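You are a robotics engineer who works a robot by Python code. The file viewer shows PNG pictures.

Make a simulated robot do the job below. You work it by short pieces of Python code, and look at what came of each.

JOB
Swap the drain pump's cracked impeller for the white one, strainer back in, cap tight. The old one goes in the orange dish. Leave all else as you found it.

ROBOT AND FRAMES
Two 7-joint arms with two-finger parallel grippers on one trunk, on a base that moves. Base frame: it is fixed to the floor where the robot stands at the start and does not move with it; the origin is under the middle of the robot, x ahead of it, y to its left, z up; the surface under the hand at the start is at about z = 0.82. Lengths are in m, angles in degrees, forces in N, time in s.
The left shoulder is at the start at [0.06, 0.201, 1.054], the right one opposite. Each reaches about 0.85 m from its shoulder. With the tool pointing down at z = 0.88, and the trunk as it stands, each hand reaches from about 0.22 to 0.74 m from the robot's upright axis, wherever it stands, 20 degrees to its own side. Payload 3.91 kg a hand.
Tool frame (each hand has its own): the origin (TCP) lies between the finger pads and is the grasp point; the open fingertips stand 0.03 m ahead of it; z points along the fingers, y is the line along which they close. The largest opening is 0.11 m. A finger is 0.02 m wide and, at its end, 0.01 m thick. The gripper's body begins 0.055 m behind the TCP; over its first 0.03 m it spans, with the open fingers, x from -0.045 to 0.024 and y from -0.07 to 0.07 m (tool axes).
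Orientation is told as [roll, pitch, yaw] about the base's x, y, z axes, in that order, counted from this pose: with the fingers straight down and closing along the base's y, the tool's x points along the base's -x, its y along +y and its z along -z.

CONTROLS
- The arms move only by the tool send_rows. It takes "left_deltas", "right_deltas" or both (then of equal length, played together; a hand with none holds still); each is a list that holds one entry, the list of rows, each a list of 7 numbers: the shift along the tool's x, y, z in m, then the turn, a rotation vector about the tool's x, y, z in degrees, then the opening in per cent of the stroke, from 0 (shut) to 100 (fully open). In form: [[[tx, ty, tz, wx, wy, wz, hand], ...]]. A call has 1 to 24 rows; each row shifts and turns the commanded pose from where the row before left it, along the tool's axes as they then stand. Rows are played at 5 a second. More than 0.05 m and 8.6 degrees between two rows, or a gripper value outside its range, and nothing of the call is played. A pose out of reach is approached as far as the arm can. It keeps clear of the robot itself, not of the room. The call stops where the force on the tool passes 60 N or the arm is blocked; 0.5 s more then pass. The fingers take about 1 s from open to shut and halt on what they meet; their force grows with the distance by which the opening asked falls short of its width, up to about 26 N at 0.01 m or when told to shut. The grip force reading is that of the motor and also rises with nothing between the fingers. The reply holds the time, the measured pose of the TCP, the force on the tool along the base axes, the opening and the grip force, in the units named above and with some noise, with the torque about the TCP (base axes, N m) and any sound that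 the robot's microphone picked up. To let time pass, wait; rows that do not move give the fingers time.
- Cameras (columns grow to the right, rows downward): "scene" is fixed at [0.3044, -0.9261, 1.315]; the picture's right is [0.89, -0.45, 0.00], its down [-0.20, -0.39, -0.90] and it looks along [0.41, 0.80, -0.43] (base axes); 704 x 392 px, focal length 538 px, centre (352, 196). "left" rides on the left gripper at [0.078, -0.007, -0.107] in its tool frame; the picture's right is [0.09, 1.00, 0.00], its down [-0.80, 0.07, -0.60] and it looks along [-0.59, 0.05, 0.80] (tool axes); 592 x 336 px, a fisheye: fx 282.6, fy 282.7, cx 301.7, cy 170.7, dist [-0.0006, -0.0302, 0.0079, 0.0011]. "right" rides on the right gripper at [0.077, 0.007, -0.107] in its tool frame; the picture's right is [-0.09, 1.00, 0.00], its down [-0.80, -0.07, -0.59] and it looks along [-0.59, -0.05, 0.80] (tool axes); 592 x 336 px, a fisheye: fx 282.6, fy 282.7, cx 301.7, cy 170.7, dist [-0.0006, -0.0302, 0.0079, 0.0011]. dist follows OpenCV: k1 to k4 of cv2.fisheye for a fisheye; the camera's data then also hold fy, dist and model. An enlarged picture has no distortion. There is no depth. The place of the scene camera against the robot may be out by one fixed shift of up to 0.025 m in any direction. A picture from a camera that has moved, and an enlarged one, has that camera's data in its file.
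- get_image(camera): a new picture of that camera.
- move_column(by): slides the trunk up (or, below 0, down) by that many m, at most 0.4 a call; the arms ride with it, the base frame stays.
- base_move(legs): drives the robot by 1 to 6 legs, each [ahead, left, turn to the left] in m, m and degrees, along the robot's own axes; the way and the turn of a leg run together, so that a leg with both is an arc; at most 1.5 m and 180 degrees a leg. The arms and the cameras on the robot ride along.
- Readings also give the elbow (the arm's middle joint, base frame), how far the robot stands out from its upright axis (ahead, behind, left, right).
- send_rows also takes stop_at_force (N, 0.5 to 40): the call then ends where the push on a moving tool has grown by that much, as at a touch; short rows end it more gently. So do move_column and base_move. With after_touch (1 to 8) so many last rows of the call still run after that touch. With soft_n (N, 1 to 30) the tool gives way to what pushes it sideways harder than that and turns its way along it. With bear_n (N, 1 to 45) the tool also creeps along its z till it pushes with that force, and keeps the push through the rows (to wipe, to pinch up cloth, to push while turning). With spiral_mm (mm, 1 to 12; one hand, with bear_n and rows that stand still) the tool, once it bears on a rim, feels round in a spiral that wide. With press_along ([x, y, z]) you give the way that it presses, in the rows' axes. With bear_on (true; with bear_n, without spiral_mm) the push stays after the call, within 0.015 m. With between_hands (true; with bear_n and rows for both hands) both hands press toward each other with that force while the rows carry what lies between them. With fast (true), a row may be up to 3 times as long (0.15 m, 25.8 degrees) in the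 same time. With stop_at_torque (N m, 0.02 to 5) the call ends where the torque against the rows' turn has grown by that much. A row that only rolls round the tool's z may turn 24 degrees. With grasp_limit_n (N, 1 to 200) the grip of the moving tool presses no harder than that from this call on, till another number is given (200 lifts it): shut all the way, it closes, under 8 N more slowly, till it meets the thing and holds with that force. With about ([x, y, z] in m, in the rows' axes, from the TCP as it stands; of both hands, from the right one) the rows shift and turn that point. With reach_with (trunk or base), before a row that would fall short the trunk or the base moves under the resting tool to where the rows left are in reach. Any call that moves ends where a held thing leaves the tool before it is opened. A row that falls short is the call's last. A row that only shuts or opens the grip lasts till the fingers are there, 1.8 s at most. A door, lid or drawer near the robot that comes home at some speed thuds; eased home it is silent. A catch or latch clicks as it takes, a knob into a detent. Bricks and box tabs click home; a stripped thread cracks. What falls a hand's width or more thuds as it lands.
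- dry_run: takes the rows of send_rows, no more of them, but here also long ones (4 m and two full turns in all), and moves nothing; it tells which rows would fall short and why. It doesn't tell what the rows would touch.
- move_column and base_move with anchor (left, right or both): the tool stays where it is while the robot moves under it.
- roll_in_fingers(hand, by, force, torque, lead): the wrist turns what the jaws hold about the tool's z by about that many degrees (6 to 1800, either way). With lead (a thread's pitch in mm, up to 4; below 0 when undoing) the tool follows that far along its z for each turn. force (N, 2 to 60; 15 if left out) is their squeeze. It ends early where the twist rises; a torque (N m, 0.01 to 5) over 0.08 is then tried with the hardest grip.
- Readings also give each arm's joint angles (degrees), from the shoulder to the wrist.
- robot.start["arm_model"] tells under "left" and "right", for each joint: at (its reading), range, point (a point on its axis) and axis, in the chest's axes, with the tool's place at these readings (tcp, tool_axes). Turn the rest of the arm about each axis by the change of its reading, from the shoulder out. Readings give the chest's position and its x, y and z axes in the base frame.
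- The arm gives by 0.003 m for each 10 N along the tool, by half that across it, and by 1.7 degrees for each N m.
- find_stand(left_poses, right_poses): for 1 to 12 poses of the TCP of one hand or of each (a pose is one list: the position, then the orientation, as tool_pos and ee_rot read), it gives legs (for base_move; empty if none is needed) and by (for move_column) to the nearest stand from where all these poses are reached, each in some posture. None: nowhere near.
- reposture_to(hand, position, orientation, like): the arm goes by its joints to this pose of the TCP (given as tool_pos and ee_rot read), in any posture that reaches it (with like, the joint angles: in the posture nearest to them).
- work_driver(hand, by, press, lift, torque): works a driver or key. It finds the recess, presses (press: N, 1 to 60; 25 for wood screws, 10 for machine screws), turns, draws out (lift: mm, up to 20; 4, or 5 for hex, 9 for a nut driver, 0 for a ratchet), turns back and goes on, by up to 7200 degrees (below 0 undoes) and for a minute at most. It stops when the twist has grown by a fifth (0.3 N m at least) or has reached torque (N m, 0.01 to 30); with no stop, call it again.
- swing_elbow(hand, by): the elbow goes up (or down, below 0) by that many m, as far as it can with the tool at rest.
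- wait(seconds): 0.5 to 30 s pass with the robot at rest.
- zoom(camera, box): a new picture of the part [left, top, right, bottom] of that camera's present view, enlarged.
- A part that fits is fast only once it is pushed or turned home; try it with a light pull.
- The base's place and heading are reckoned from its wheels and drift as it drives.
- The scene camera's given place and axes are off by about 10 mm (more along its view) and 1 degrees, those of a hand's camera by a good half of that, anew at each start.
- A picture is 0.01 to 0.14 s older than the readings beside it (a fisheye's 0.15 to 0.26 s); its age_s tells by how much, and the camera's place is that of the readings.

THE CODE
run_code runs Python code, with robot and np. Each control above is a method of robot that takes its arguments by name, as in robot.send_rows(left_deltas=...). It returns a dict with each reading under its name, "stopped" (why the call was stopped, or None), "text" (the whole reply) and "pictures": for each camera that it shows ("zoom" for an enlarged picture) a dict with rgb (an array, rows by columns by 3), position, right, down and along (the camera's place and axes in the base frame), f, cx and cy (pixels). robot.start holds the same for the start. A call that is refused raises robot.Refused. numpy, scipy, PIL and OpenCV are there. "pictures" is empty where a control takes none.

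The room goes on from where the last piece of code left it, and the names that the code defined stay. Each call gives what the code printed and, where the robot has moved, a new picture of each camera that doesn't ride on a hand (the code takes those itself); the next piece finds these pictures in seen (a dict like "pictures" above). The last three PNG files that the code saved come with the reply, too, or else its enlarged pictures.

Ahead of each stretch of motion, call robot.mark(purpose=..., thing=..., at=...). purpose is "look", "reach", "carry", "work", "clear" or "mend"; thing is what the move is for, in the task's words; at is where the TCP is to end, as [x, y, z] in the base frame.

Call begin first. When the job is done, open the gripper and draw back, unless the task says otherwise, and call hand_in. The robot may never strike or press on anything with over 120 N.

Request:
begin()

```text
The code runs in /workdir/runs/start0.
clock: 0.0
left_tool_pos: [0.5037, 0.191, 1.07]
left_ee_rot: [0.1, 0.1, 0.0]
left_contact_force: [0.9, -0.1, -0.3]
left_wrist_torque: [0.02, -0.03, -0.02]
left_opening: 0.1099
left_gripper_force: 0.1
left_joint angles: [-11.8, 27.1, -1.3, 80.9, -19.7, 76.7, 16.0]
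left_elbow: [0.2131, 0.2757, 1.3441]
right_tool_pos: [0.3638, -0.0996, 1.0728]
right_ee_rot: [0.1, 0.1, -0.1]
right_contact_force: [-0.1, -0.4, 0.0]
right_wrist_torque: [0.0, 0.03, -0.05]
right_opening: 0.1099
right_gripper_force: 0.0
right_joint angles: [-26.1, 12.8, 4.2, 106.4, -19.1, 72.2, 37.9]
right_elbow: [0.1279, -0.2833, 1.3762]
trunk travel left (down, up): [-0.498, 0.092]
robot x, y, heading: [0.0032, -0.0, -0.1]
stands out: [0.551, 0.287, 0.343, 0.355]
chest position: [0.0019, 0.001, 1.0527]
chest axes: [[1.0, 0.0, -0.0017], [0.0, 1.0, -0.0001], [0.0017, 0.0001, 1.0]]
at 0 s; pictures: scene
```

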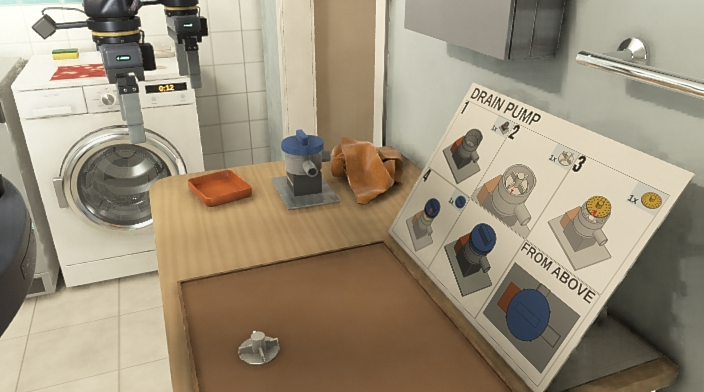

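```python
from PIL import Image
import cv2
print(robot.start.keys())
print({k:(v if k!='pictures' else None) for k,v in robot.start.items()})
def sv(p,name):
    Image.fromarray(p['rgb']).save(name)
for n,b in [('a',[380,70,704,392]),('b',[250,110,360,220]),('c',[220,310,300,380])]:
    r=robot.zoom(camera='scene',box=b)
    p=r['pictures']['zoom']; sv(p,n+'.png'); print(p['rgb'].shape,{k:v for k,v in p.items() if k!='rgb'})
```

```text
dict_keys(['stopped', 'text', 'clock', 'left_tool_pos', 'left_ee_rot', 'left_contact_force', 'left_wrist_torque', 'left_opening', 'left_gripper_force', 'left_joint angles', 'left_elbow', 'right_tool_pos', 'right_ee_rot', 'right_contact_force', 'right_wrist_torque', 'right_opening', 'right_gripper_force', 'right_joint angles', 'right_elbow', 'trunk travel left (down, up)', 'robot x, y, heading', 'stands out', 'chest position', 'chest axes', 'pictures', 'arm_model'])
{'stopped': None, 'text': 'clock: 0.0\nleft_tool_pos: [0.5037, 0.191, 1.07]\nleft_ee_rot: [0.1, 0.1, 0.0]\nleft_contact_force: [0.9, -0.1, -0.3]\nleft_wrist_torque: [0.02, -0.03, -0.02]\nleft_opening: 0.1099\nleft_gripper_force: 0.1\nleft_joint angles: [-11.8, 27.1, -1.3, 80.9, -19.7, 76.7, 16.0]\nleft_elbow: [0.2131, 0.2757, 1.3441]\nright_tool_pos: [0.3638, -0.0996, 1.0728]\nright_ee_rot: [0.1, 0.1, -0.1]\nright_contact_force: [-0.1, -0.4, 0.0]\nright_wrist_torque: [0.0, 0.03, -0.05]\nright_opening: 0.1099\nright_gripper_force: 0.0\nright_joint angles: [-26.1, 12.8, 4.2, 106.4, -19.1, 72.2, 37.9]\nright_elbow: [0.1279, -0.2833, 1.3762]\ntrunk travel left (down, up): [-0.498, 0.092]\nrobot x, y, heading: [0.0032, -0.0, -0.1]\nstands out: [0.551, 0.287, 0.343, 0.355]\nchest position: [0.0019, 0.001, 1.0527]\nchest axes: [[1.0, 0.0, -0.0017], [0.0, 1.0, -0.0001], [0.0017, 0.0001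, 1.0]]', 'clock': 0.0, 'left_tool_pos': [0.5037, 0.191, 1.07], 'left_ee_rot': [0.1, 0.1, 0.0], 'left_contact_force': [0.9, -0.1, -0.3], 'left_wrist_torque': [0.02, -0.03, -0.02], 'left_opening': 0.1099, 'left_gripper_force': 0.1, 'left_joint angles': [-11.8, 27.1, -1.3, 80.9, -19.7, 76.7, 16.0], 'left_elbow': [0.2131, 0.2757, 1.3441], 'right_tool_pos': [0.3638, -0.0996, 1.0728], 'right_ee_rot': [0.1, 0.1, -0.1], 'right_contact_force': [-0.1, -0.4, 0.0], 'right_wrist_torque': [0.0, 0.03, -0.05], 'right_opening': 0.1099, 'right_gripper_force': 0.0, 'right_joint angles': [-26.1, 12.8, 4.2, 106.4, -19.1, 72.2, 37.9], 'right_elbow': [0.1279, -0.2833, 1.3762], 'trunk travel left (down, up)': [-0.498, 0.092], 'robot x, y, heading': [0.0032, -0.0, -0.1], 'stands out': [0.551, 0.287, 0.343, 0.355], 'chest position': [0.0019, 0.001, 1.0527], 'chest axes': [[1.0, 0.0, -0.0017], [0.0, 1.0, -0.0001], [0.0017, 0.0001, 1.0]], 'pictures': None, 'arm_model': {'left': {'at': [-11.81, 27.09, -1.27, 80.87, -19.68, 76.66, 16.02], 'range': [[-129.0, 129.0], [-84.0, 118.0], [-147.0, 147.0], [2.0, 152.0], [-164.0, 164.0], [-115.0, 115.0], [-172.0, 172.0]], 'point': [[0.0585, 0.1461, -0.1508], [0.0582, 0.2013, 0.0003], [0.1033, 0.2233, 0.0885], [0.2084, 0.2748, 0.2941], [0.3018, 0.248, 0.2713], [0.5003, 0.1911, 0.2228], [0.5005, 0.1911, 0.1528]], 'axis': [[-0.0016, 0.3428, 0.9394], [0.2053, 0.9195, -0.3352], [-0.4443, -0.2176, -0.8691], [0.1859, 0.9266, -0.327], [-0.9358, 0.2684, 0.2286], [0.2759, 0.9612, 0.0009], [-0.0024, -0.0002, 1.0]], 'slides': [False, False, False, False, False, False, False], 'tcp': [0.5008, 0.1911, 0.0178], 'tool_axes': [[-1.0, 0.0, -0.0024], [0.0, 1.0, 0.0002], [0.0024, 0.0002, -1.0]]}, 'right': {'at': [-26.09, 12.77, 4.16, 106.44, -19.11, 72.2, 37.93], 'range': [[-129.0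, 129.0], [-84.0, 118.0], [-147.0, 147.0], [2.0, 152.0], [-164.0, 164.0], [-115.0, 115.0], [-172.0, 172.0]], 'point': [[0.0585, -0.1463, -0.1509], [0.0582, -0.2015, 0.0003], [0.0782, -0.2262, 0.0966], [0.1247, -0.2838, 0.3213], [0.1998, -0.2253, 0.291], [0.3593, -0.1011, 0.2266], [0.3594, -0.1011, 0.1566]], 'axis': [[0.0016, 0.343, -0.9393], [-0.4402, 0.8436, 0.3073], [0.1968, -0.2433, 0.9498], [-0.5027, 0.8067, 0.3108], [0.7517, 0.5854, -0.3037], [-0.6147, 0.7887, -0.0012], [0.0023, 0.0003, -1.0]], 'slides': [False, False, False, False, False, False, False], 'tcp': [0.3597, -0.1011, 0.0216], 'tool_axes': [[-1.0, 0.0, -0.0023], [0.0, 1.0, 0.0003], [0.0023, 0.0003, -1.0]]}}}
(392, 704, 3) {'position': array([ 0.3044, -0.9261,  1.315 ]), 'right': array([ 0.8921, -0.4519,  0.    ]), 'down': array([-0.1955, -0.3859, -0.9016]), 'along': array([ 0.4074,  0.8043, -0.4326]), 'f': 655.6, 'cx': 275.5, 'cy': 153.4, 'age_s': 0.097}
(392, 704, 3) {'position': array([ 0.3044, -0.9261,  1.315 ]), 'right': array([ 0.8921, -0.4519,  0.    ]), 'down': array([-0.1955, -0.3859, -0.9016]), 'along': array([ 0.4074,  0.8043, -0.4326]), 'f': 1919.0, 'cx': 519.5, 'cy': 306.5, 'age_s': 0.097}
(392, 704, 3) {'position': array([ 0.3044, -0.9261,  1.315 ]), 'right': array([ 0.8921, -0.4519,  0.    ]), 'down': array([-0.1955, -0.3859, -0.9016]), 'along': array([ 0.4074,  0.8043, -0.4326]), 'f': 3015.6, 'cx': 867.2, 'cy': -638.4, 'age_s': 0.097}
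at 0 s; pictures: a.png, b.png, c.png
```

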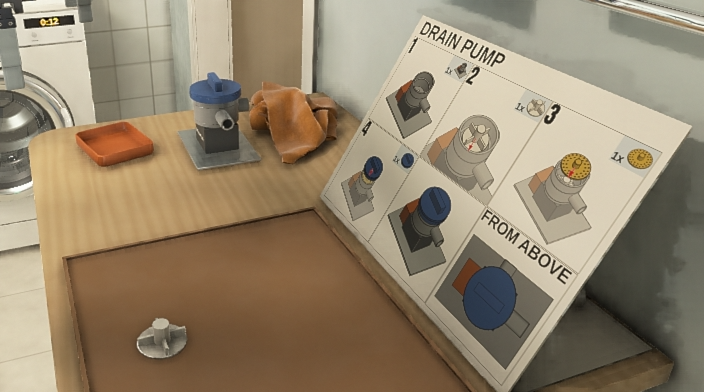

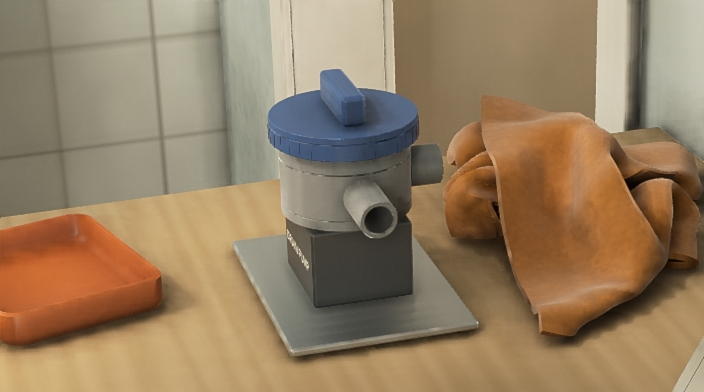

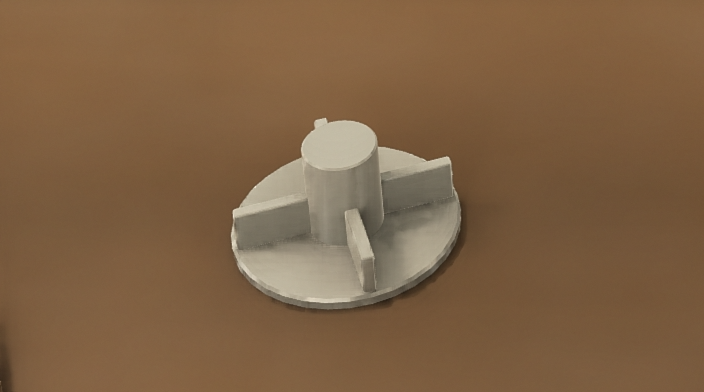

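```python
for n,b in [('a',[430,100,590,240]),('b',[530,150,680,280]),('c',[395,180,605,380])]:
    r=robot.zoom(camera='scene',box=b)
    p=r['pictures']['zoom']; sv(p,n+'.png')
```

```text
at 0 s; pictures: a.png, b.png, c.png
```

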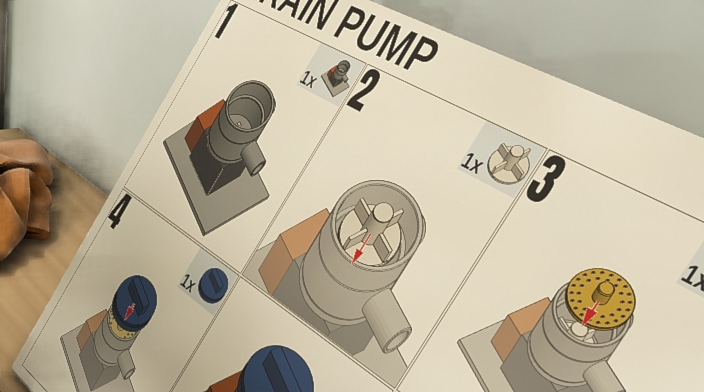

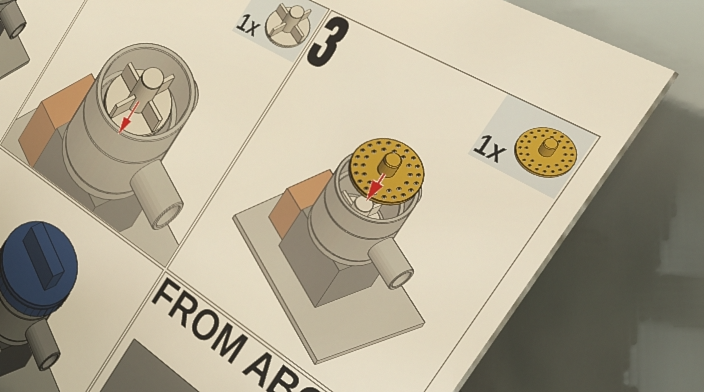

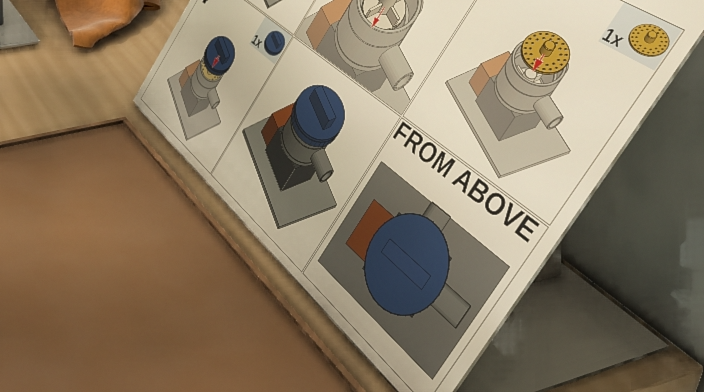

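```python
for c in ['left','right']:
    r=robot.get_image(camera=c)
    p=r['pictures'][c]; Image.fromarray(p['rgb']).resize((1184,672),Image.LANCZOS).save(c+'.png'); print({k:v for k,v in p.items() if k!='rgb'})
```

```text
{'position': array([0.4265, 0.184 , 1.176 ]), 'right': array([-8.690e-02,  9.962e-01,  4.000e-04]), 'down': array([0.8019, 0.0697, 0.5934]), 'along': array([ 0.5911,  0.0519, -0.8049]), 'f': 282.6, 'cx': 301.7, 'cy': 170.7, 'fy': 282.7, 'dist': array([-0.0006, -0.0302,  0.0079,  0.0011]), 'model': 'fisheye', 'age_s': 0.168}
{'position': array([ 0.2872, -0.0943,  1.1803]), 'right': array([8.820e-02, 9.961e-01, 2.000e-04]), 'down': array([ 0.8022, -0.0711,  0.5927]), 'along': array([ 0.5904, -0.0522, -0.8053]), 'f': 282.6, 'cx': 301.7, 'cy': 170.7, 'fy': 282.7, 'dist': array([-0.0006, -0.0302,  0.0079,  0.0011]), 'model': 'fisheye', 'age_s': 0.182}
at 0 s; pictures: left.png, right.png
```

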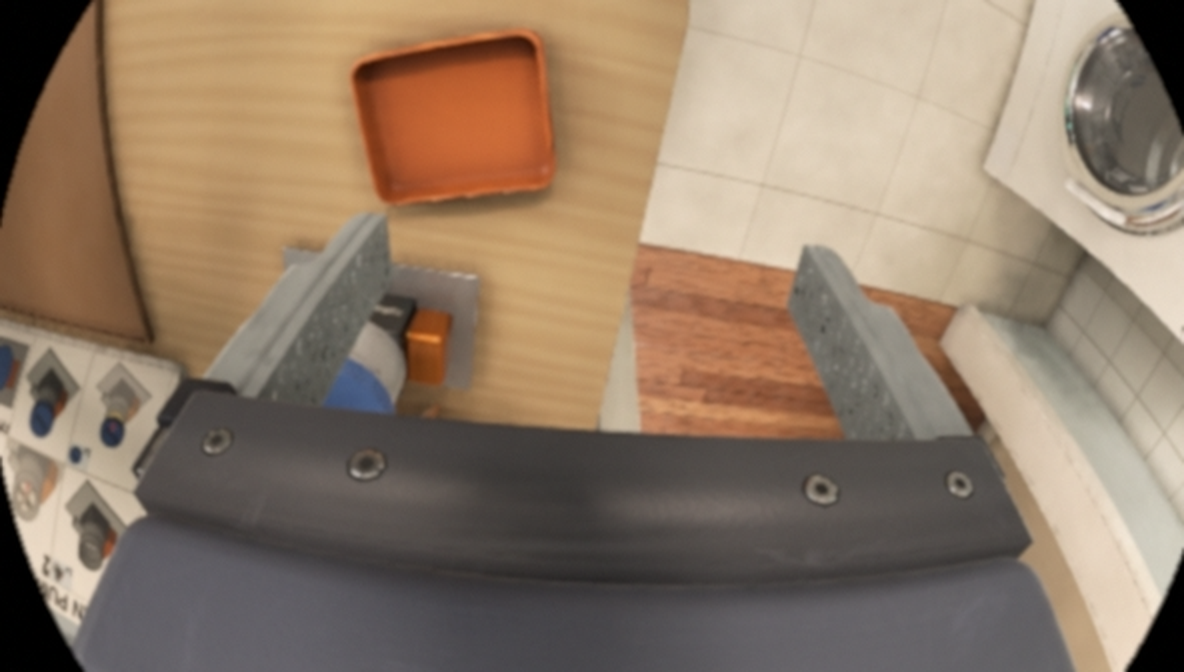

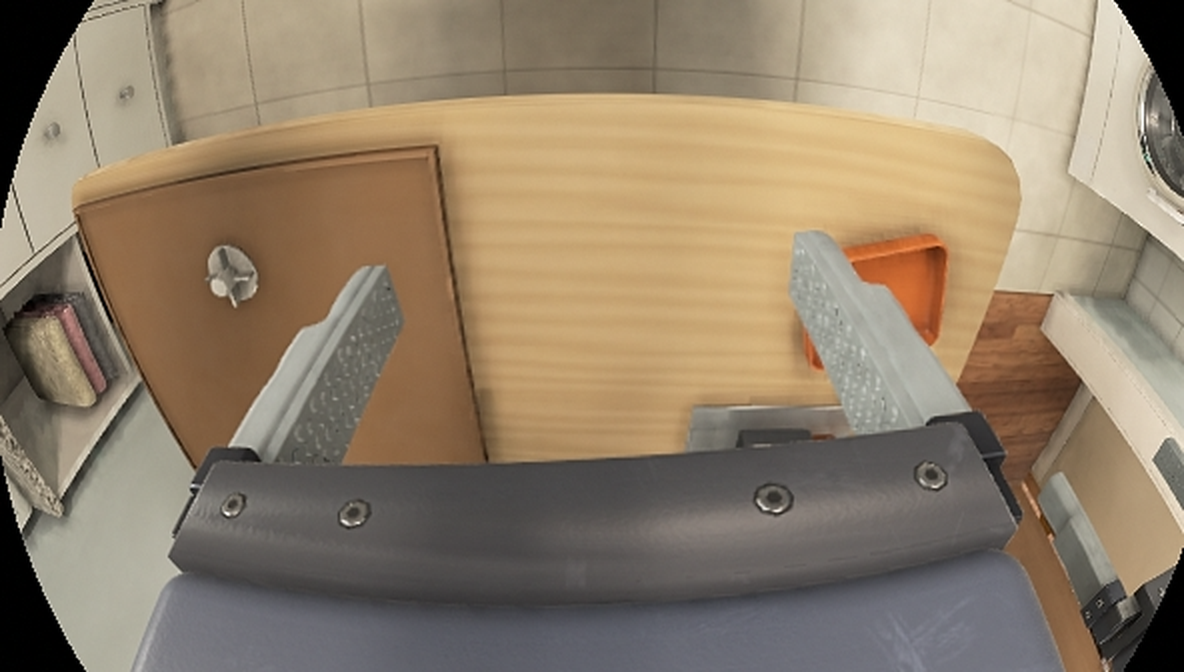

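```python
from scipy.spatial.transform import Rotation as Rot
from scipy.optimize import least_squares
def ray(p,u,v):
    fy=p.get('fy',p['f'])
    x=(u-p['cx'])/p['f']; y=(v-p['cy'])/fy
    if p.get('model')=='fisheye':
        td=np.hypot(x,y); th=td; k=p['dist']
        for _ in range(30):
            th=td/(1+k[0]*th**2+k[1]*th**4+k[2]*th**6+k[3]*th**8)
        s=np.sin(th)/max(td,1e-9)
        d=x*s*np.array(p['right'])+y*s*np.array(p['down'])+np.cos(th)*np.array(p['along'])
    else:
        d=x*np.array(p['right'])+y*np.array(p['down'])+np.array(p['along'])
    return np.array(p['position']),d/np.linalg.norm(d)
def onz(p,u,v,z):
    o,d=ray(p,u,v); return o+d*(z-o[2])/d[2]
def proj(p,X):
    X=np.atleast_2d(X)-np.array(p['position'])
    x=X@p['right']; y=X@p['down']; z=X@p['along']
    fy=p.get('fy',p['f'])
    if p.get('model')=='fisheye':
        r=np.hypot(x,y); th=np.arctan2(r,z); k=p['dist']
        td=th*(1+k[0]*th**2+k[1]*th**4+k[2]*th**6+k[3]*th**8)
        return np.c_[p['cx']+p['f']*td*x/r,p['cy']+fy*td*y/r]
    return np.c_[p['cx']+p['f']*x/z,p['cy']+fy*y/z]
def tri(rays):
    A=np.zeros((3,3));b=np.zeros(3)
    for o,d in rays:
        M=np.eye(3)-np.outer(d,d);A+=M;b+=M@o
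    X=np.linalg.solve(A,b)
    return X,[float(np.linalg.norm(np.cross(X-o,d))) for o,d in rays]
np.set_printoptions(precision=4,suppress=True)
def img(c): return robot.get_image(camera=c)['pictures'][c]
def zm(c,b): return robot.zoom(camera=c,box=b)['pictures']['zoom']
def big(p,name,s=2):
    a=p['rgb']; Image.fromarray(a).resize((a.shape[1]*s,a.shape[0]*s),Image.LANCZOS).save(name)
S0=img('scene');L0=img('left');R0=img('right')
Zp=zm('scene',[265,120,345,215]); big(Zp,'a.png')
Zi=zm('scene',[220,310,300,380])
Zri=zm('right',[85,110,145,165]); big(Zri,'b.png')
Zl=zm('left',[130,105,260,215]); big(Zl,'c.png')
print(Zri['rgb'].shape,{k:v for k,v in Zri.items() if k!='rgb'})
print({k:v for k,v in Zl.items() if k!='rgb'})
print({k:v for k,v in Zp.items() if k!='rgb'})
```

```text
(592, 592, 3) {'position': array([ 0.2872, -0.0943,  1.1803]), 'right': array([0.0882, 0.9961, 0.0002]), 'down': array([ 0.8022, -0.0711,  0.5927]), 'along': array([ 0.5904, -0.0522, -0.8053]), 'f': 1557.7, 'cx': 1560.0, 'cy': 532.0, 'age_s': 0.182}
{'position': array([0.4265, 0.184 , 1.176 ]), 'right': array([-0.0869,  0.9962,  0.0004]), 'down': array([0.8019, 0.0697, 0.5934]), 'along': array([ 0.5911,  0.0519, -0.8049]), 'f': 1043.3, 'cx': 746.8, 'cy': 343.6, 'age_s': 0.168}
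{'position': array([ 0.3044, -0.9261,  1.315 ]), 'right': array([ 0.8921, -0.4519,  0.    ]), 'down': array([-0.1955, -0.3859, -0.9016]), 'along': array([ 0.4074,  0.8043, -0.4326]), 'f': 2222.0, 'cx': 545.9, 'cy': 313.6, 'age_s': 0.097}
at 0 s; pictures: a.png, b.png, c.png
```

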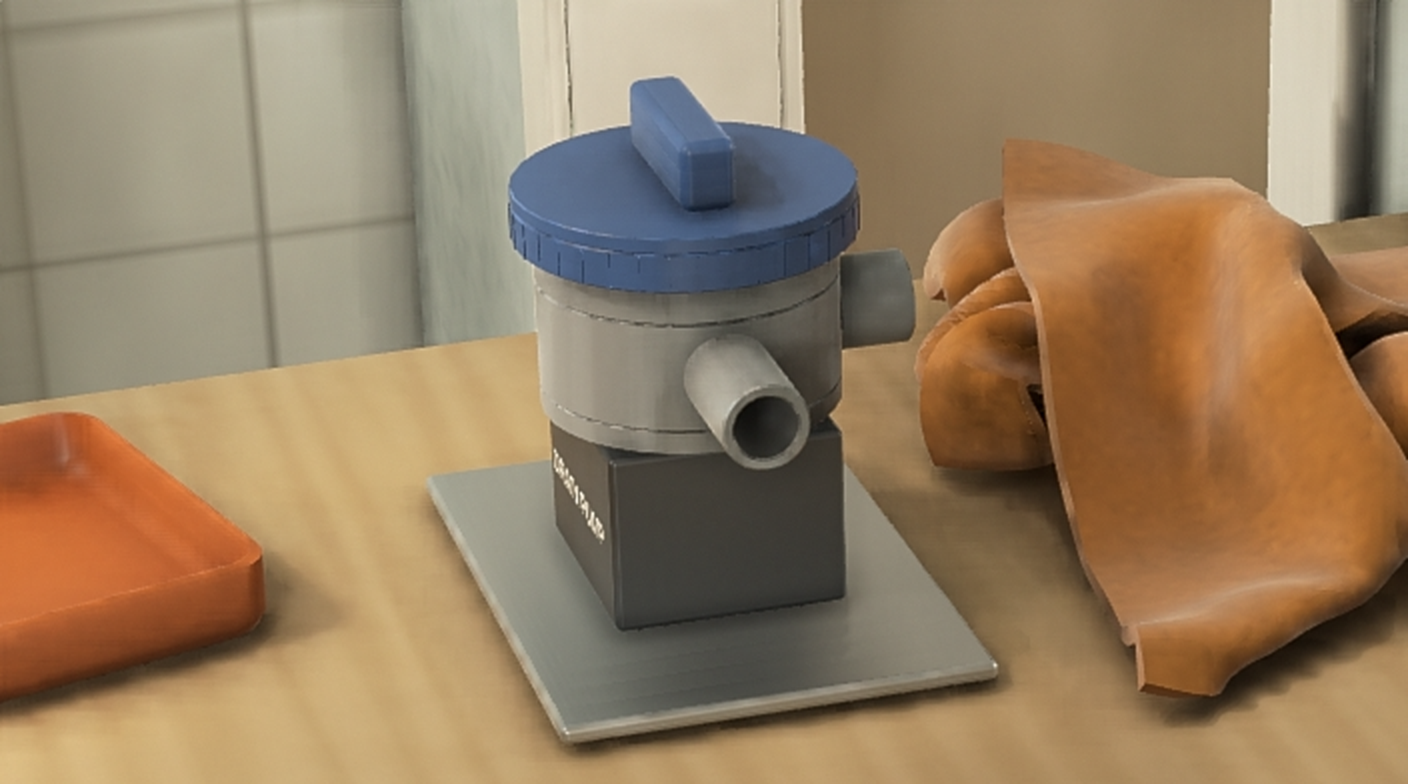

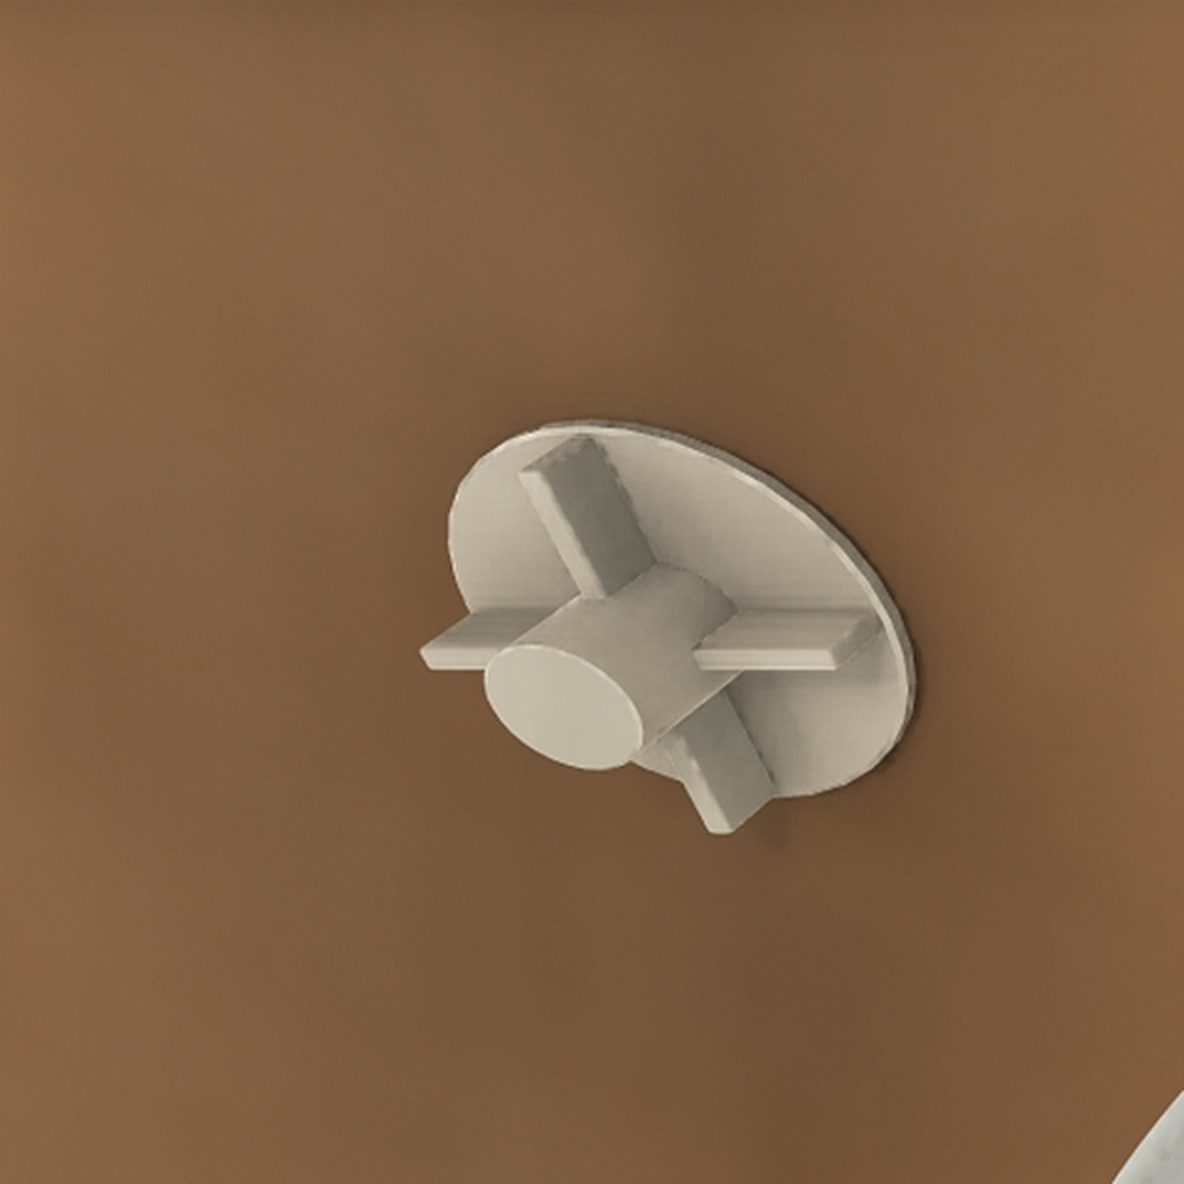

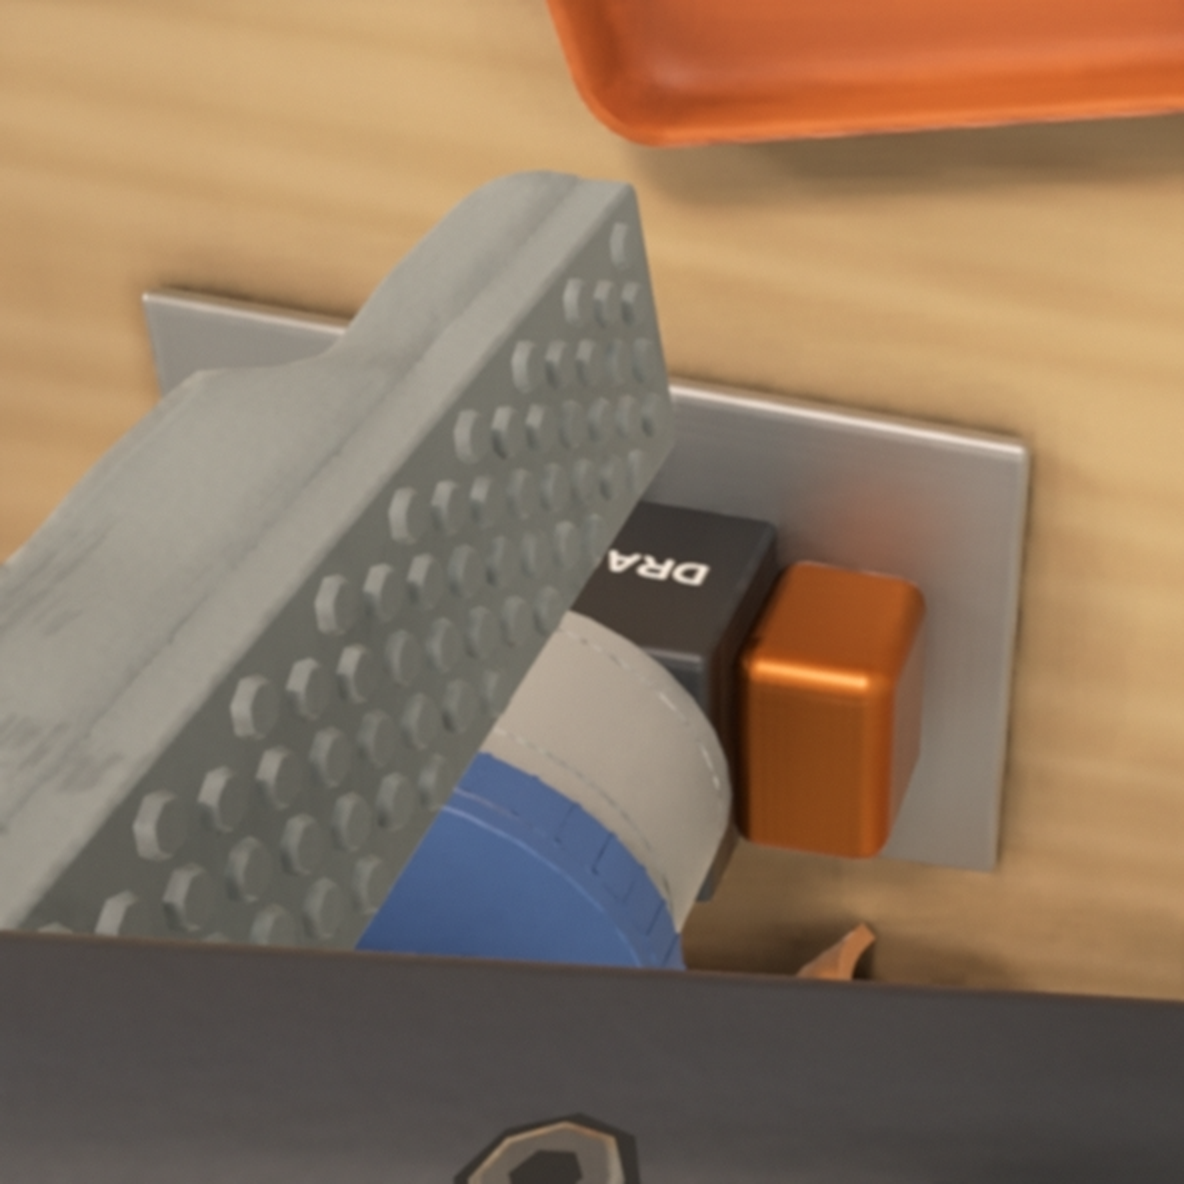

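```python
print('plate near-right corner', tri([ray(Zp,567/2,735/2),ray(Zl,145/2,295/2),ray(R0,693/2,407/2)]))
print(tri([ray(Zl,145/2,295/2),ray(R0,693/2,407/2)]))
print('plate near-left', tri([ray(Zp,429/2,479/2),ray(Zl,1026/2,447/2)]))
for z in [0.82,0.824]:
  print(z,'scene',[onz(Zp,u/2,v/2,z) for u,v in [(567,735),(429,479),(997,665)]])
  print('left',[onz(Zl,u/2,v/2,z) for u,v in [(145,295),(1026,447),(995,868)]])
  print('right',onz(R0,693/2,407/2,z))
print('hub top',tri([ray(Zi,339.5,145),ray(Zri,564/2,707/2)]))
print('disc',tri([ray(Zi,346,225),ray(Zri,680/2,612/2)]))
print('dish',[onz(L0,u/2,v/2,0.84) for u,v in [(350,68),(540,28),(555,185),(382,207)]])
print('dish',[onz(S0,u,v,0.84) for u,v in [(187,180),(231,169),(252,186),(206,197)]])
for z in [0.92,0.93,0.94,0.95]:
  print(z,'cap top',onz(Zp,683/2,182/2,z),np.linalg.norm(onz(Zp,509/2,190/2,z)-onz(Zp,858/2,174/2,z)), 'bar',onz(Zp,655/2,80/2,z),onz(Zp,707/2,146/2,z))
print('tray',[onz(R0,u/2,v/2,0.825) for u,v in [(437,147),(487,460),(78,210)]])
```

```text
plate near-right corner (array([ 0.6126, -0.0438,  0.8383]), [0.0038802078735193295, 0.004411155742320827, 0.00427168005721008])
(array([ 0.6165, -0.0463,  0.8302]), [0.002596230861031317, 0.002596230861031311])
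plate near-left (array([0.6311, 0.1143, 0.8395]), [0.004199696928064096, 0.0041996969280639115])
0.82 scene [array([ 0.6282, -0.0021,  0.82  ]), array([0.6498, 0.1617, 0.82  ]), array([ 0.7392, -0.0147,  0.82  ])]
left [array([ 0.6193, -0.051 ,  0.82  ]), array([0.6378, 0.1109, 0.82  ]), array([0.7484, 0.0989, 0.82  ])]
right [ 0.6295 -0.0456  0.82  ]
0.824 scene [array([ 0.6256, -0.0096,  0.824 ]), array([0.647 , 0.1529, 0.824 ]), array([ 0.7357, -0.022 ,  0.824 ])]
left [array([ 0.6172, -0.0483,  0.824 ]), array([0.6354, 0.1117, 0.824 ]), array([0.7448, 0.0999, 0.824 ])]
right [ 0.6257 -0.0461  0.824 ]
hub top (array([ 0.439 , -0.4016,  0.8686]), [0.0003055224459939528, 0.000305522445993856])
disc (array([ 0.4386, -0.4022,  0.8463]), [0.00031773042865156114, 0.0003177304286516079])
dish [array([0.4787, 0.0323, 0.84  ]), array([0.4555, 0.1504, 0.84  ]), array([0.5543, 0.1648, 0.84  ]), array([0.5747, 0.0483, 0.84  ])]
dish [array([0.4681, 0.1908, 0.84  ]), array([0.5702, 0.2083, 0.84  ]), array([0.5847, 0.0966, 0.84  ]), array([0.4851, 0.0869, 0.84  ])]
0.92 cap top [0.7025 0.0947 0.92  ] 0.09044676463679908 bar [0.7267 0.1747 0.92  ] [0.7187 0.1177 0.92  ]
0.93 cap top [0.6924 0.0688 0.93  ] 0.08815697312700689 bar [0.716  0.1469 0.93  ] [0.7082 0.0913 0.93  ]
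0.94 cap top [0.6823 0.043  0.94  ] 0.08586718161721424 bar [0.7053 0.119  0.94  ] [0.6977 0.0649 0.94  ]
0.95 cap top [0.6722 0.0171 0.95  ] 0.08357739010742195 bar [0.6946 0.0911 0.95  ] [0.6872 0.0385 0.95  ]
tray [array([ 0.3793, -0.2127,  0.825 ]), array([ 0.678 , -0.2406,  0.825 ]), array([ 0.348 , -0.6039,  0.825 ])]
at 0 s; pictures: none, as the robot has not moved
```

```python
print('edge',[onz(R0,u/2,v/2,0.825) for u,v in [(300,114),(580,94),(800,103),(950,127)]])
print('floor seen to',[onz(R0,u/2,v/2,0.0) for u,v in [(300,114),(580,94),(800,103),(950,127),(580,0)]])
rp=[[0.68,0.025,0.97,0,0,-97],[0.68,0.025,1.06,0,0,-97],[0.68,0.025,1.06,0,0,170],[0.68,0.025,0.92,0,0,0],[0.44,-0.40,0.88,0,0,0],[0.515,0.10,0.89,0,0,0]]
r=robot.find_stand(right_poses=rp); print(r['text'])
big(zm('scene',[0,130,260,392]),'a.png')
big(zm('right',[150,0,450,100]),'b.png')
```

```text
edge [array([ 0.3359, -0.3081,  0.825 ]), array([ 0.3562, -0.115 ,  0.825 ]), array([0.3681, 0.0264, 0.825 ]), array([0.3799, 0.1466, 0.825 ])]
floor seen to [array([ 0.4488, -0.8045,  0.    ]), array([ 0.5165, -0.163 ,  0.    ]), array([0.556 , 0.3065, 0.    ]), array([0.595 , 0.7061, 0.    ]), array([ 0.316 , -0.1431,  0.    ])]
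legs: [[0.15, 0.15, 0.0]]
by: 0.0
at 0 s; pictures: scene, a.png, b.png
```

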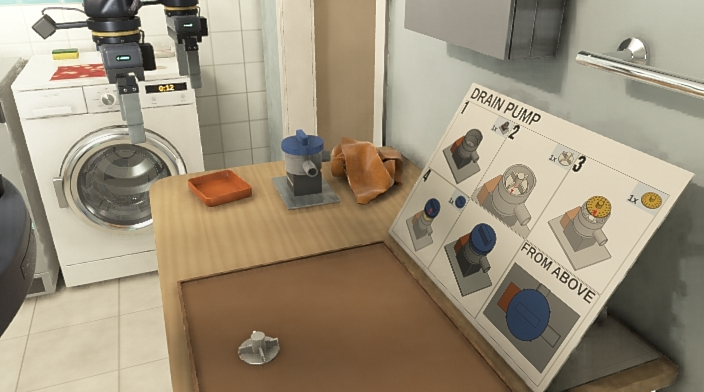

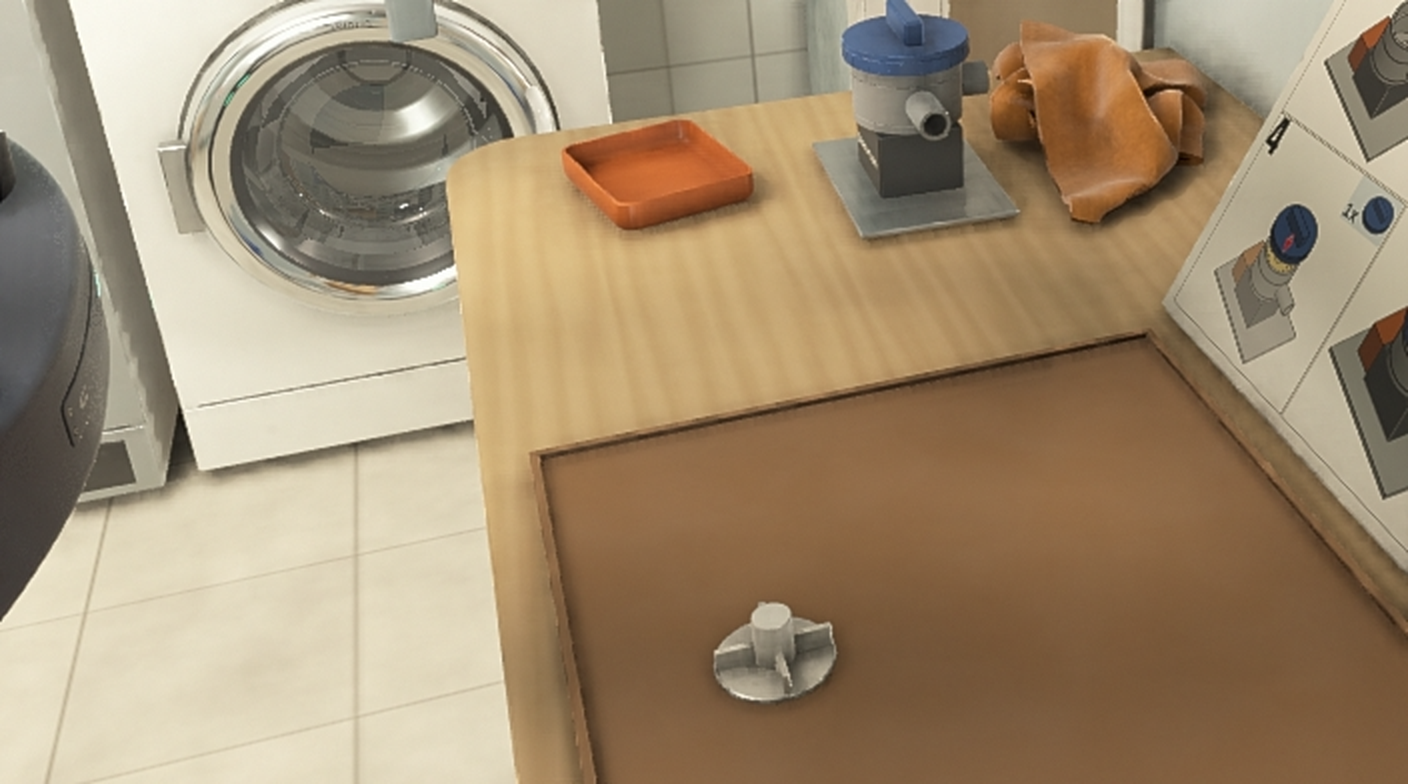

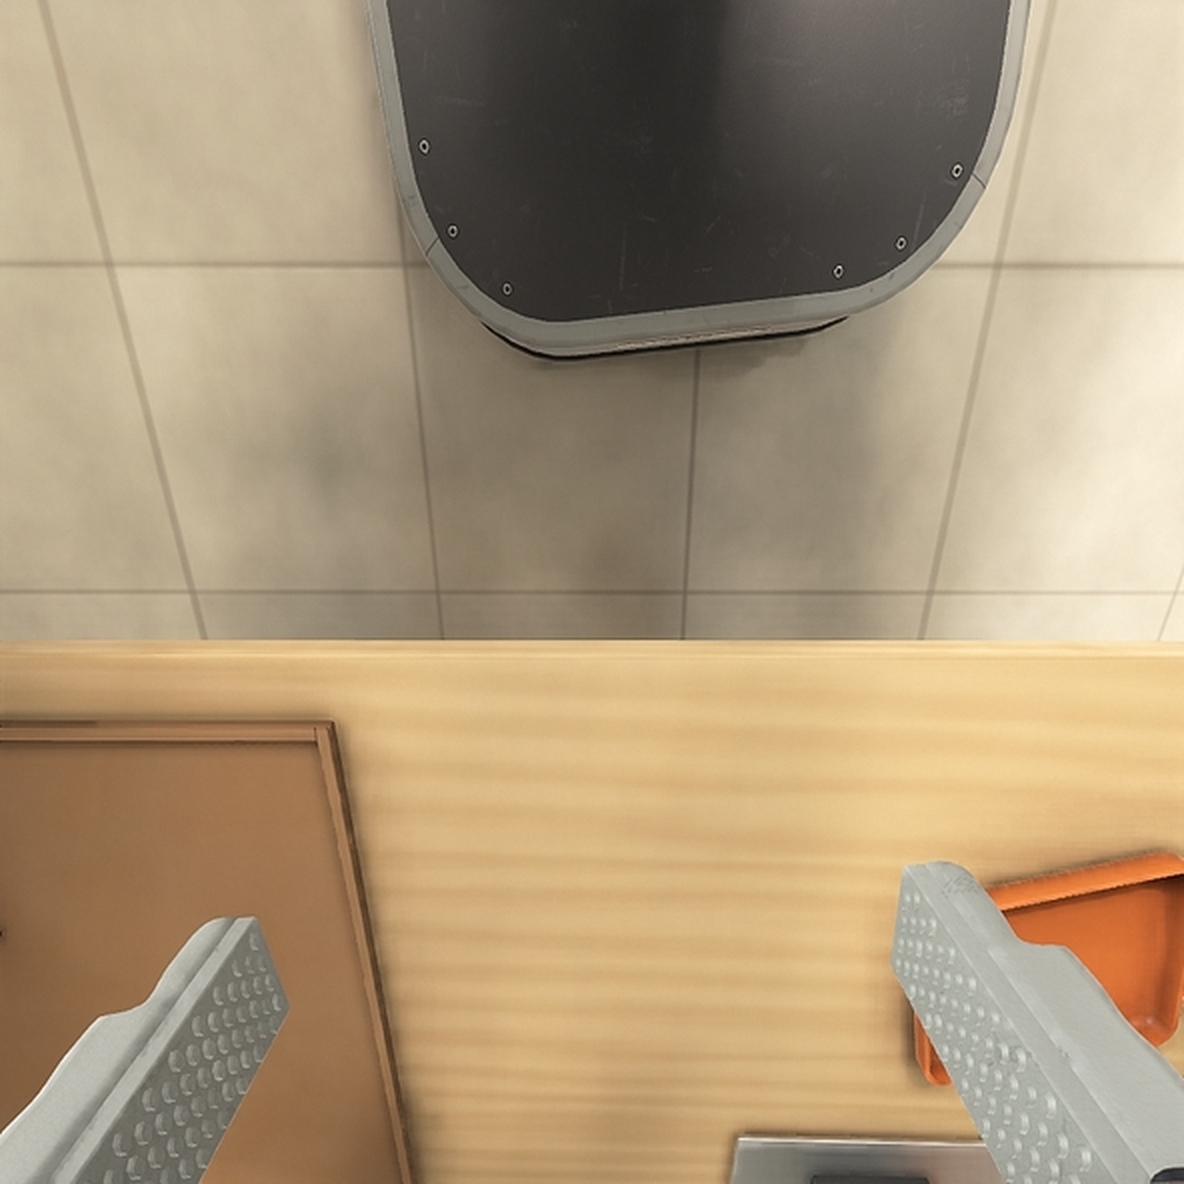

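```python
print('table back',onz(S0,680,383,0.825),onz(S0,405,160,0.825))
print('sheet bottom',onz(S0,388,232,0.83),onz(S0,535,390,0.83))
for z in [1.13,1.15,1.17]:
    print(z,[onz(S0,u,v,z) for u,v in [(510,60),(556,55),(405,30)]])
AM=robot.start['arm_model']
def fk(h,q):
    m=AM[h]; T=np.eye(4); pts=[]
    for i in range(7):
        a=np.array(m['axis'][i]);a/=np.linalg.norm(a);p=np.array(m['point'][i])
        pts.append(T[:3,:3]@p+T[:3,3])
        R=Rot.from_rotvec(a*np.radians(q[i]-m['at'][i])).as_matrix()
        Ti=np.eye(4);Ti[:3,:3]=R;Ti[:3,3]=p-R@p; T=T@Ti
    return T[:3,:3]@np.array(m['tcp'])+T[:3,3],T[:3,:3]@np.array(m['tool_axes']).T,pts
RD=np.diag([-1.,1,-1])
def RR(rpy): return Rot.from_euler('xyz',rpy,degrees=True).as_matrix()@RD
def ik(h,pos,R,chest,q0):
    lo,hi=np.array(AM[h]['range']).T
    def f(q):
        p,Rq,_=fk(h,q)
        return np.r_[(p+chest-pos)*10,Rot.from_matrix(Rq@R.T).as_rotvec(),(q-q0)*1e-4]
    s=least_squares(f,np.clip(q0,lo+1,hi-1),bounds=(lo,hi)); return s.x.round(0),np.linalg.norm(s.fun[:6]).round(4)
ch=np.array([0.102,0.101,1.053]); q0=np.array(AM['right']['at'])
for P in [[0.68,0.025,0.97,0,0,-97],[0.68,0.025,1.06,0,0,-97],[0.68,0.025,0.97,0,0,0],[0.68,0.025,0.92,0,0,0],[0.44,-0.40,0.88,0,0,0],[0.515,0.10,0.89,0,0,0],[0.52,-0.12,0.88,0,0,0]]:
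    print(P,ik('right',np.array(P[:3]),RR(P[3:]),ch,q0))
```

```text
table back [ 0.8846 -0.6665  0.825 ] [0.9733 0.1078 0.825 ]
sheet bottom [ 0.7511 -0.1898  0.83  ] [ 0.7143 -0.5984  0.83  ]
1.13 [array([ 0.9531, -0.2316,  1.13  ]), array([ 1.0542, -0.235 ,  1.13  ]), array([0.9688, 0.125 , 1.13  ])]
1.15 [array([ 0.883 , -0.3067,  1.15  ]), array([ 0.9732, -0.3097,  1.15  ]), array([0.897 , 0.0114, 1.15  ])]
1.17 [array([ 0.8129, -0.3818,  1.17  ]), array([ 0.8921, -0.3844,  1.17  ]), array([ 0.8251, -0.1023,  1.17  ])]
[0.68, 0.025, 0.97, 0, 0, -97] (array([-26.,  53., -17.,  65.,  -6.,  69., 114.]), np.float64(0.0001))
[0.68, 0.025, 1.06, 0, 0, -97] (array([-27.,  48., -14.,  56.,  -9.,  83., 115.]), np.float64(0.0001))
[0.68, 0.025, 0.97, 0, 0, 0] (array([-16.,  52.,   2.,  65., -22.,  71.,  26.]), np.float64(0.0))
[0.68, 0.025, 0.92, 0, 0, 0] (array([-15.,  55.,   1.,  68., -23.,  65.,  27.]), np.float64(0.0))
[0.44, -0.4, 0.88, 0, 0, 0] (array([ 38.,  23.,  -7., 102., -17.,  42., -33.]), np.float64(0.0001))
[0.515, 0.1, 0.89, 0, 0, 0] (array([-30.,  46.,  -0., 102., -25.,  45.,  49.]), np.float64(0.0))
[0.52, -0.12, 0.88, 0, 0, 0] (array([ -2.,  32.,  -4., 113., -29.,  39.,  22.]), np.float64(0.0))
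at 0 s; pictures: none, as the robot has not moved
```

```python
LAST={'r':robot.start}
def show(r,hands=('right',)):
    LAST['r']=r
    s=f"t={r['clock']} stopped={r['stopped']}"
    for h in hands:
        s+=f"\n {h}: pos {r[h+'_tool_pos']} rot {r[h+'_ee_rot']} F {r[h+'_contact_force']} T {r[h+'_wrist_torque']} open {r[h+'_opening']} grip {r[h+'_gripper_force']} q {r[h+'_joint angles']}"
    extra={k:v for k,v in r.items() if k not in robot.start}
    print(s,extra if extra else '')
    return r
def pose(h,r=None):
    r=r or LAST['r']; return np.array(r[h+'_tool_pos'],float),RR(r[h+'_ee_rot'])
def to_rows(p0,R0,ps,Rs,gs):
    rows=[];p=p0;R=R0
    for pn,Rn,g in zip(ps,Rs,gs):
        rows.append([*map(float,R.T@(pn-p)),*map(float,Rot.from_matrix(R.T@Rn).as_rotvec(degrees=True)),float(g)]);p=pn;R=Rn
    return rows
def curve(pts,rad=0.04):
    pts=[np.array(p,float) for p in pts]; out=[pts[0]]
    for i in range(1,len(pts)-1):
        a,b,c=pts[i-1:i+2]; la=np.linalg.norm(a-b);lc=np.linalg.norm(c-b)
        ra=min(rad,la*0.5);rc=min(rad,lc*0.5)
        A=b+(a-b)/la*ra;C=b+(c-b)/lc*rc
        for t in np.linspace(0,1,12): out.append((1-t)**2*A+2*t*(1-t)*b+t*t*C)
    out.append(pts[-1]); out=np.array(out)
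    s=np.r_[0,np.cumsum(np.linalg.norm(np.diff(out,axis=0),axis=1))]
    return out,s
def prof(n):
    if n<=2: return np.arange(1,n+1)/n
    v=np.minimum(1,np.minimum((np.arange(n)+0.8)/2.5,(n-np.arange(n)-0.3)/2.8)); return np.cumsum(v)/v.sum()
def plan(h,way,rpy,g0,g1=None,step=0.035,dang=8.0,rad=0.04,start=None,rspan=(0,1),gspan=(0,0.8),nmin=2):
    r=LAST['r']; p0,R0=pose(h); e0=np.array(r[h+'_ee_rot'],float)
    if start is not None: p0=np.array(start[:3],float);e0=np.array(start[3:],float);R0=RR(e0)
    g1=g0 if g1 is None else g1
    c,s=curve([p0]+list(way),rad); L=max(s[-1],1e-9); e1=np.array(rpy,float)
    for n in range(nmin,200):
        f=prof(n)
        ps=[np.array([np.interp(x*L,s,c[:,k]) for k in range(3)]) for x in f]
        fr=np.clip((f-rspan[0])/(rspan[1]-rspan[0]),0,1); fg=np.clip((f-gspan[0])/(gspan[1]-gspan[0]),0,1)
        rows=to_rows(p0,R0,ps,[RR(e0+(e1-e0)*x) for x in fr],g0+(g1-g0)*fg)
        a=np.array(rows)
        if np.linalg.norm(a[:,:3],axis=1).max()<=step and np.linalg.norm(a[:,3:6],axis=1).max()<=dang: return rows
def send(h,rows,**kw):
    for i in range(0,len(rows),24):
        r=robot.send_rows(**{h+'_deltas':[rows[i:i+24]]},**kw)
        if r['stopped']: break
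    return show(r,(h,))
robot.mark(purpose='reach',thing="drain pump's cap",at=[0.464,0.0,1.07])
r=show(robot.base_move(legs=[[0.10,0.10,0]]),('left','right')); print(r['text'])
R1=img('right');L1=img('left');big(R1,'a.png');big(L1,'b.png')
```

```text
t=1.7 stopped=None
 left: pos [0.6058, 0.2904, 1.07] rot [0.1, 0.2, -0.1] F [0.4, 0.0, -0.9] T [-0.02, -0.02, -0.02] open 0.1099 grip 0.1 q [-11.8, 27.2, -1.3, 80.8, -19.6, 76.8, 16.0]
 right: pos [0.4654, -0.0029, 1.0726] rot [0.1, 0.1, -0.2] F [-0.9, -0.3, 1.0] T [0.0, 0.02, 0.0] open 0.1099 grip 0.0 q [-26.0, 12.8, 4.1, 106.4, -19.1, 72.3, 37.8] 
clock: 1.7
left_tool_pos: [0.6058, 0.2904, 1.07]
left_ee_rot: [0.1, 0.2, -0.1]
left_contact_force: [0.4, 0.0, -0.9]
left_wrist_torque: [-0.02, -0.02, -0.02]
left_opening: 0.1099
left_gripper_force: 0.1
left_joint angles: [-11.8, 27.2, -1.3, 80.8, -19.6, 76.8, 16.0]
left_elbow: [0.3109, 0.3752, 1.3451]
right_tool_pos: [0.4654, -0.0029, 1.0726]
right_ee_rot: [0.1, 0.1, -0.2]
right_contact_force: [-0.9, -0.3, 1.0]
right_wrist_torque: [0.0, 0.02, 0.0]
right_opening: 0.1099
right_gripper_force: 0.0
right_joint angles: [-26.0, 12.8, 4.1, 106.4, -19.1, 72.3, 37.8]
right_elbow: [0.2266, -0.1857, 1.3746]
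trunk travel left (down, up): [-0.498, 0.092]
robot x, y, heading: [0.1014, 0.0963, -0.2]
stands out: [0.552, 0.287, 0.343, 0.355]
chest position: [0.1031, 0.0989, 1.0524]
chest axes: [[1.0, -0.0013, -0.002], [0.0013, 1.0, -0.0003], [0.002, 0.0003, 1.0]]
at 2 s; pictures: scene, a.png, b.png
```

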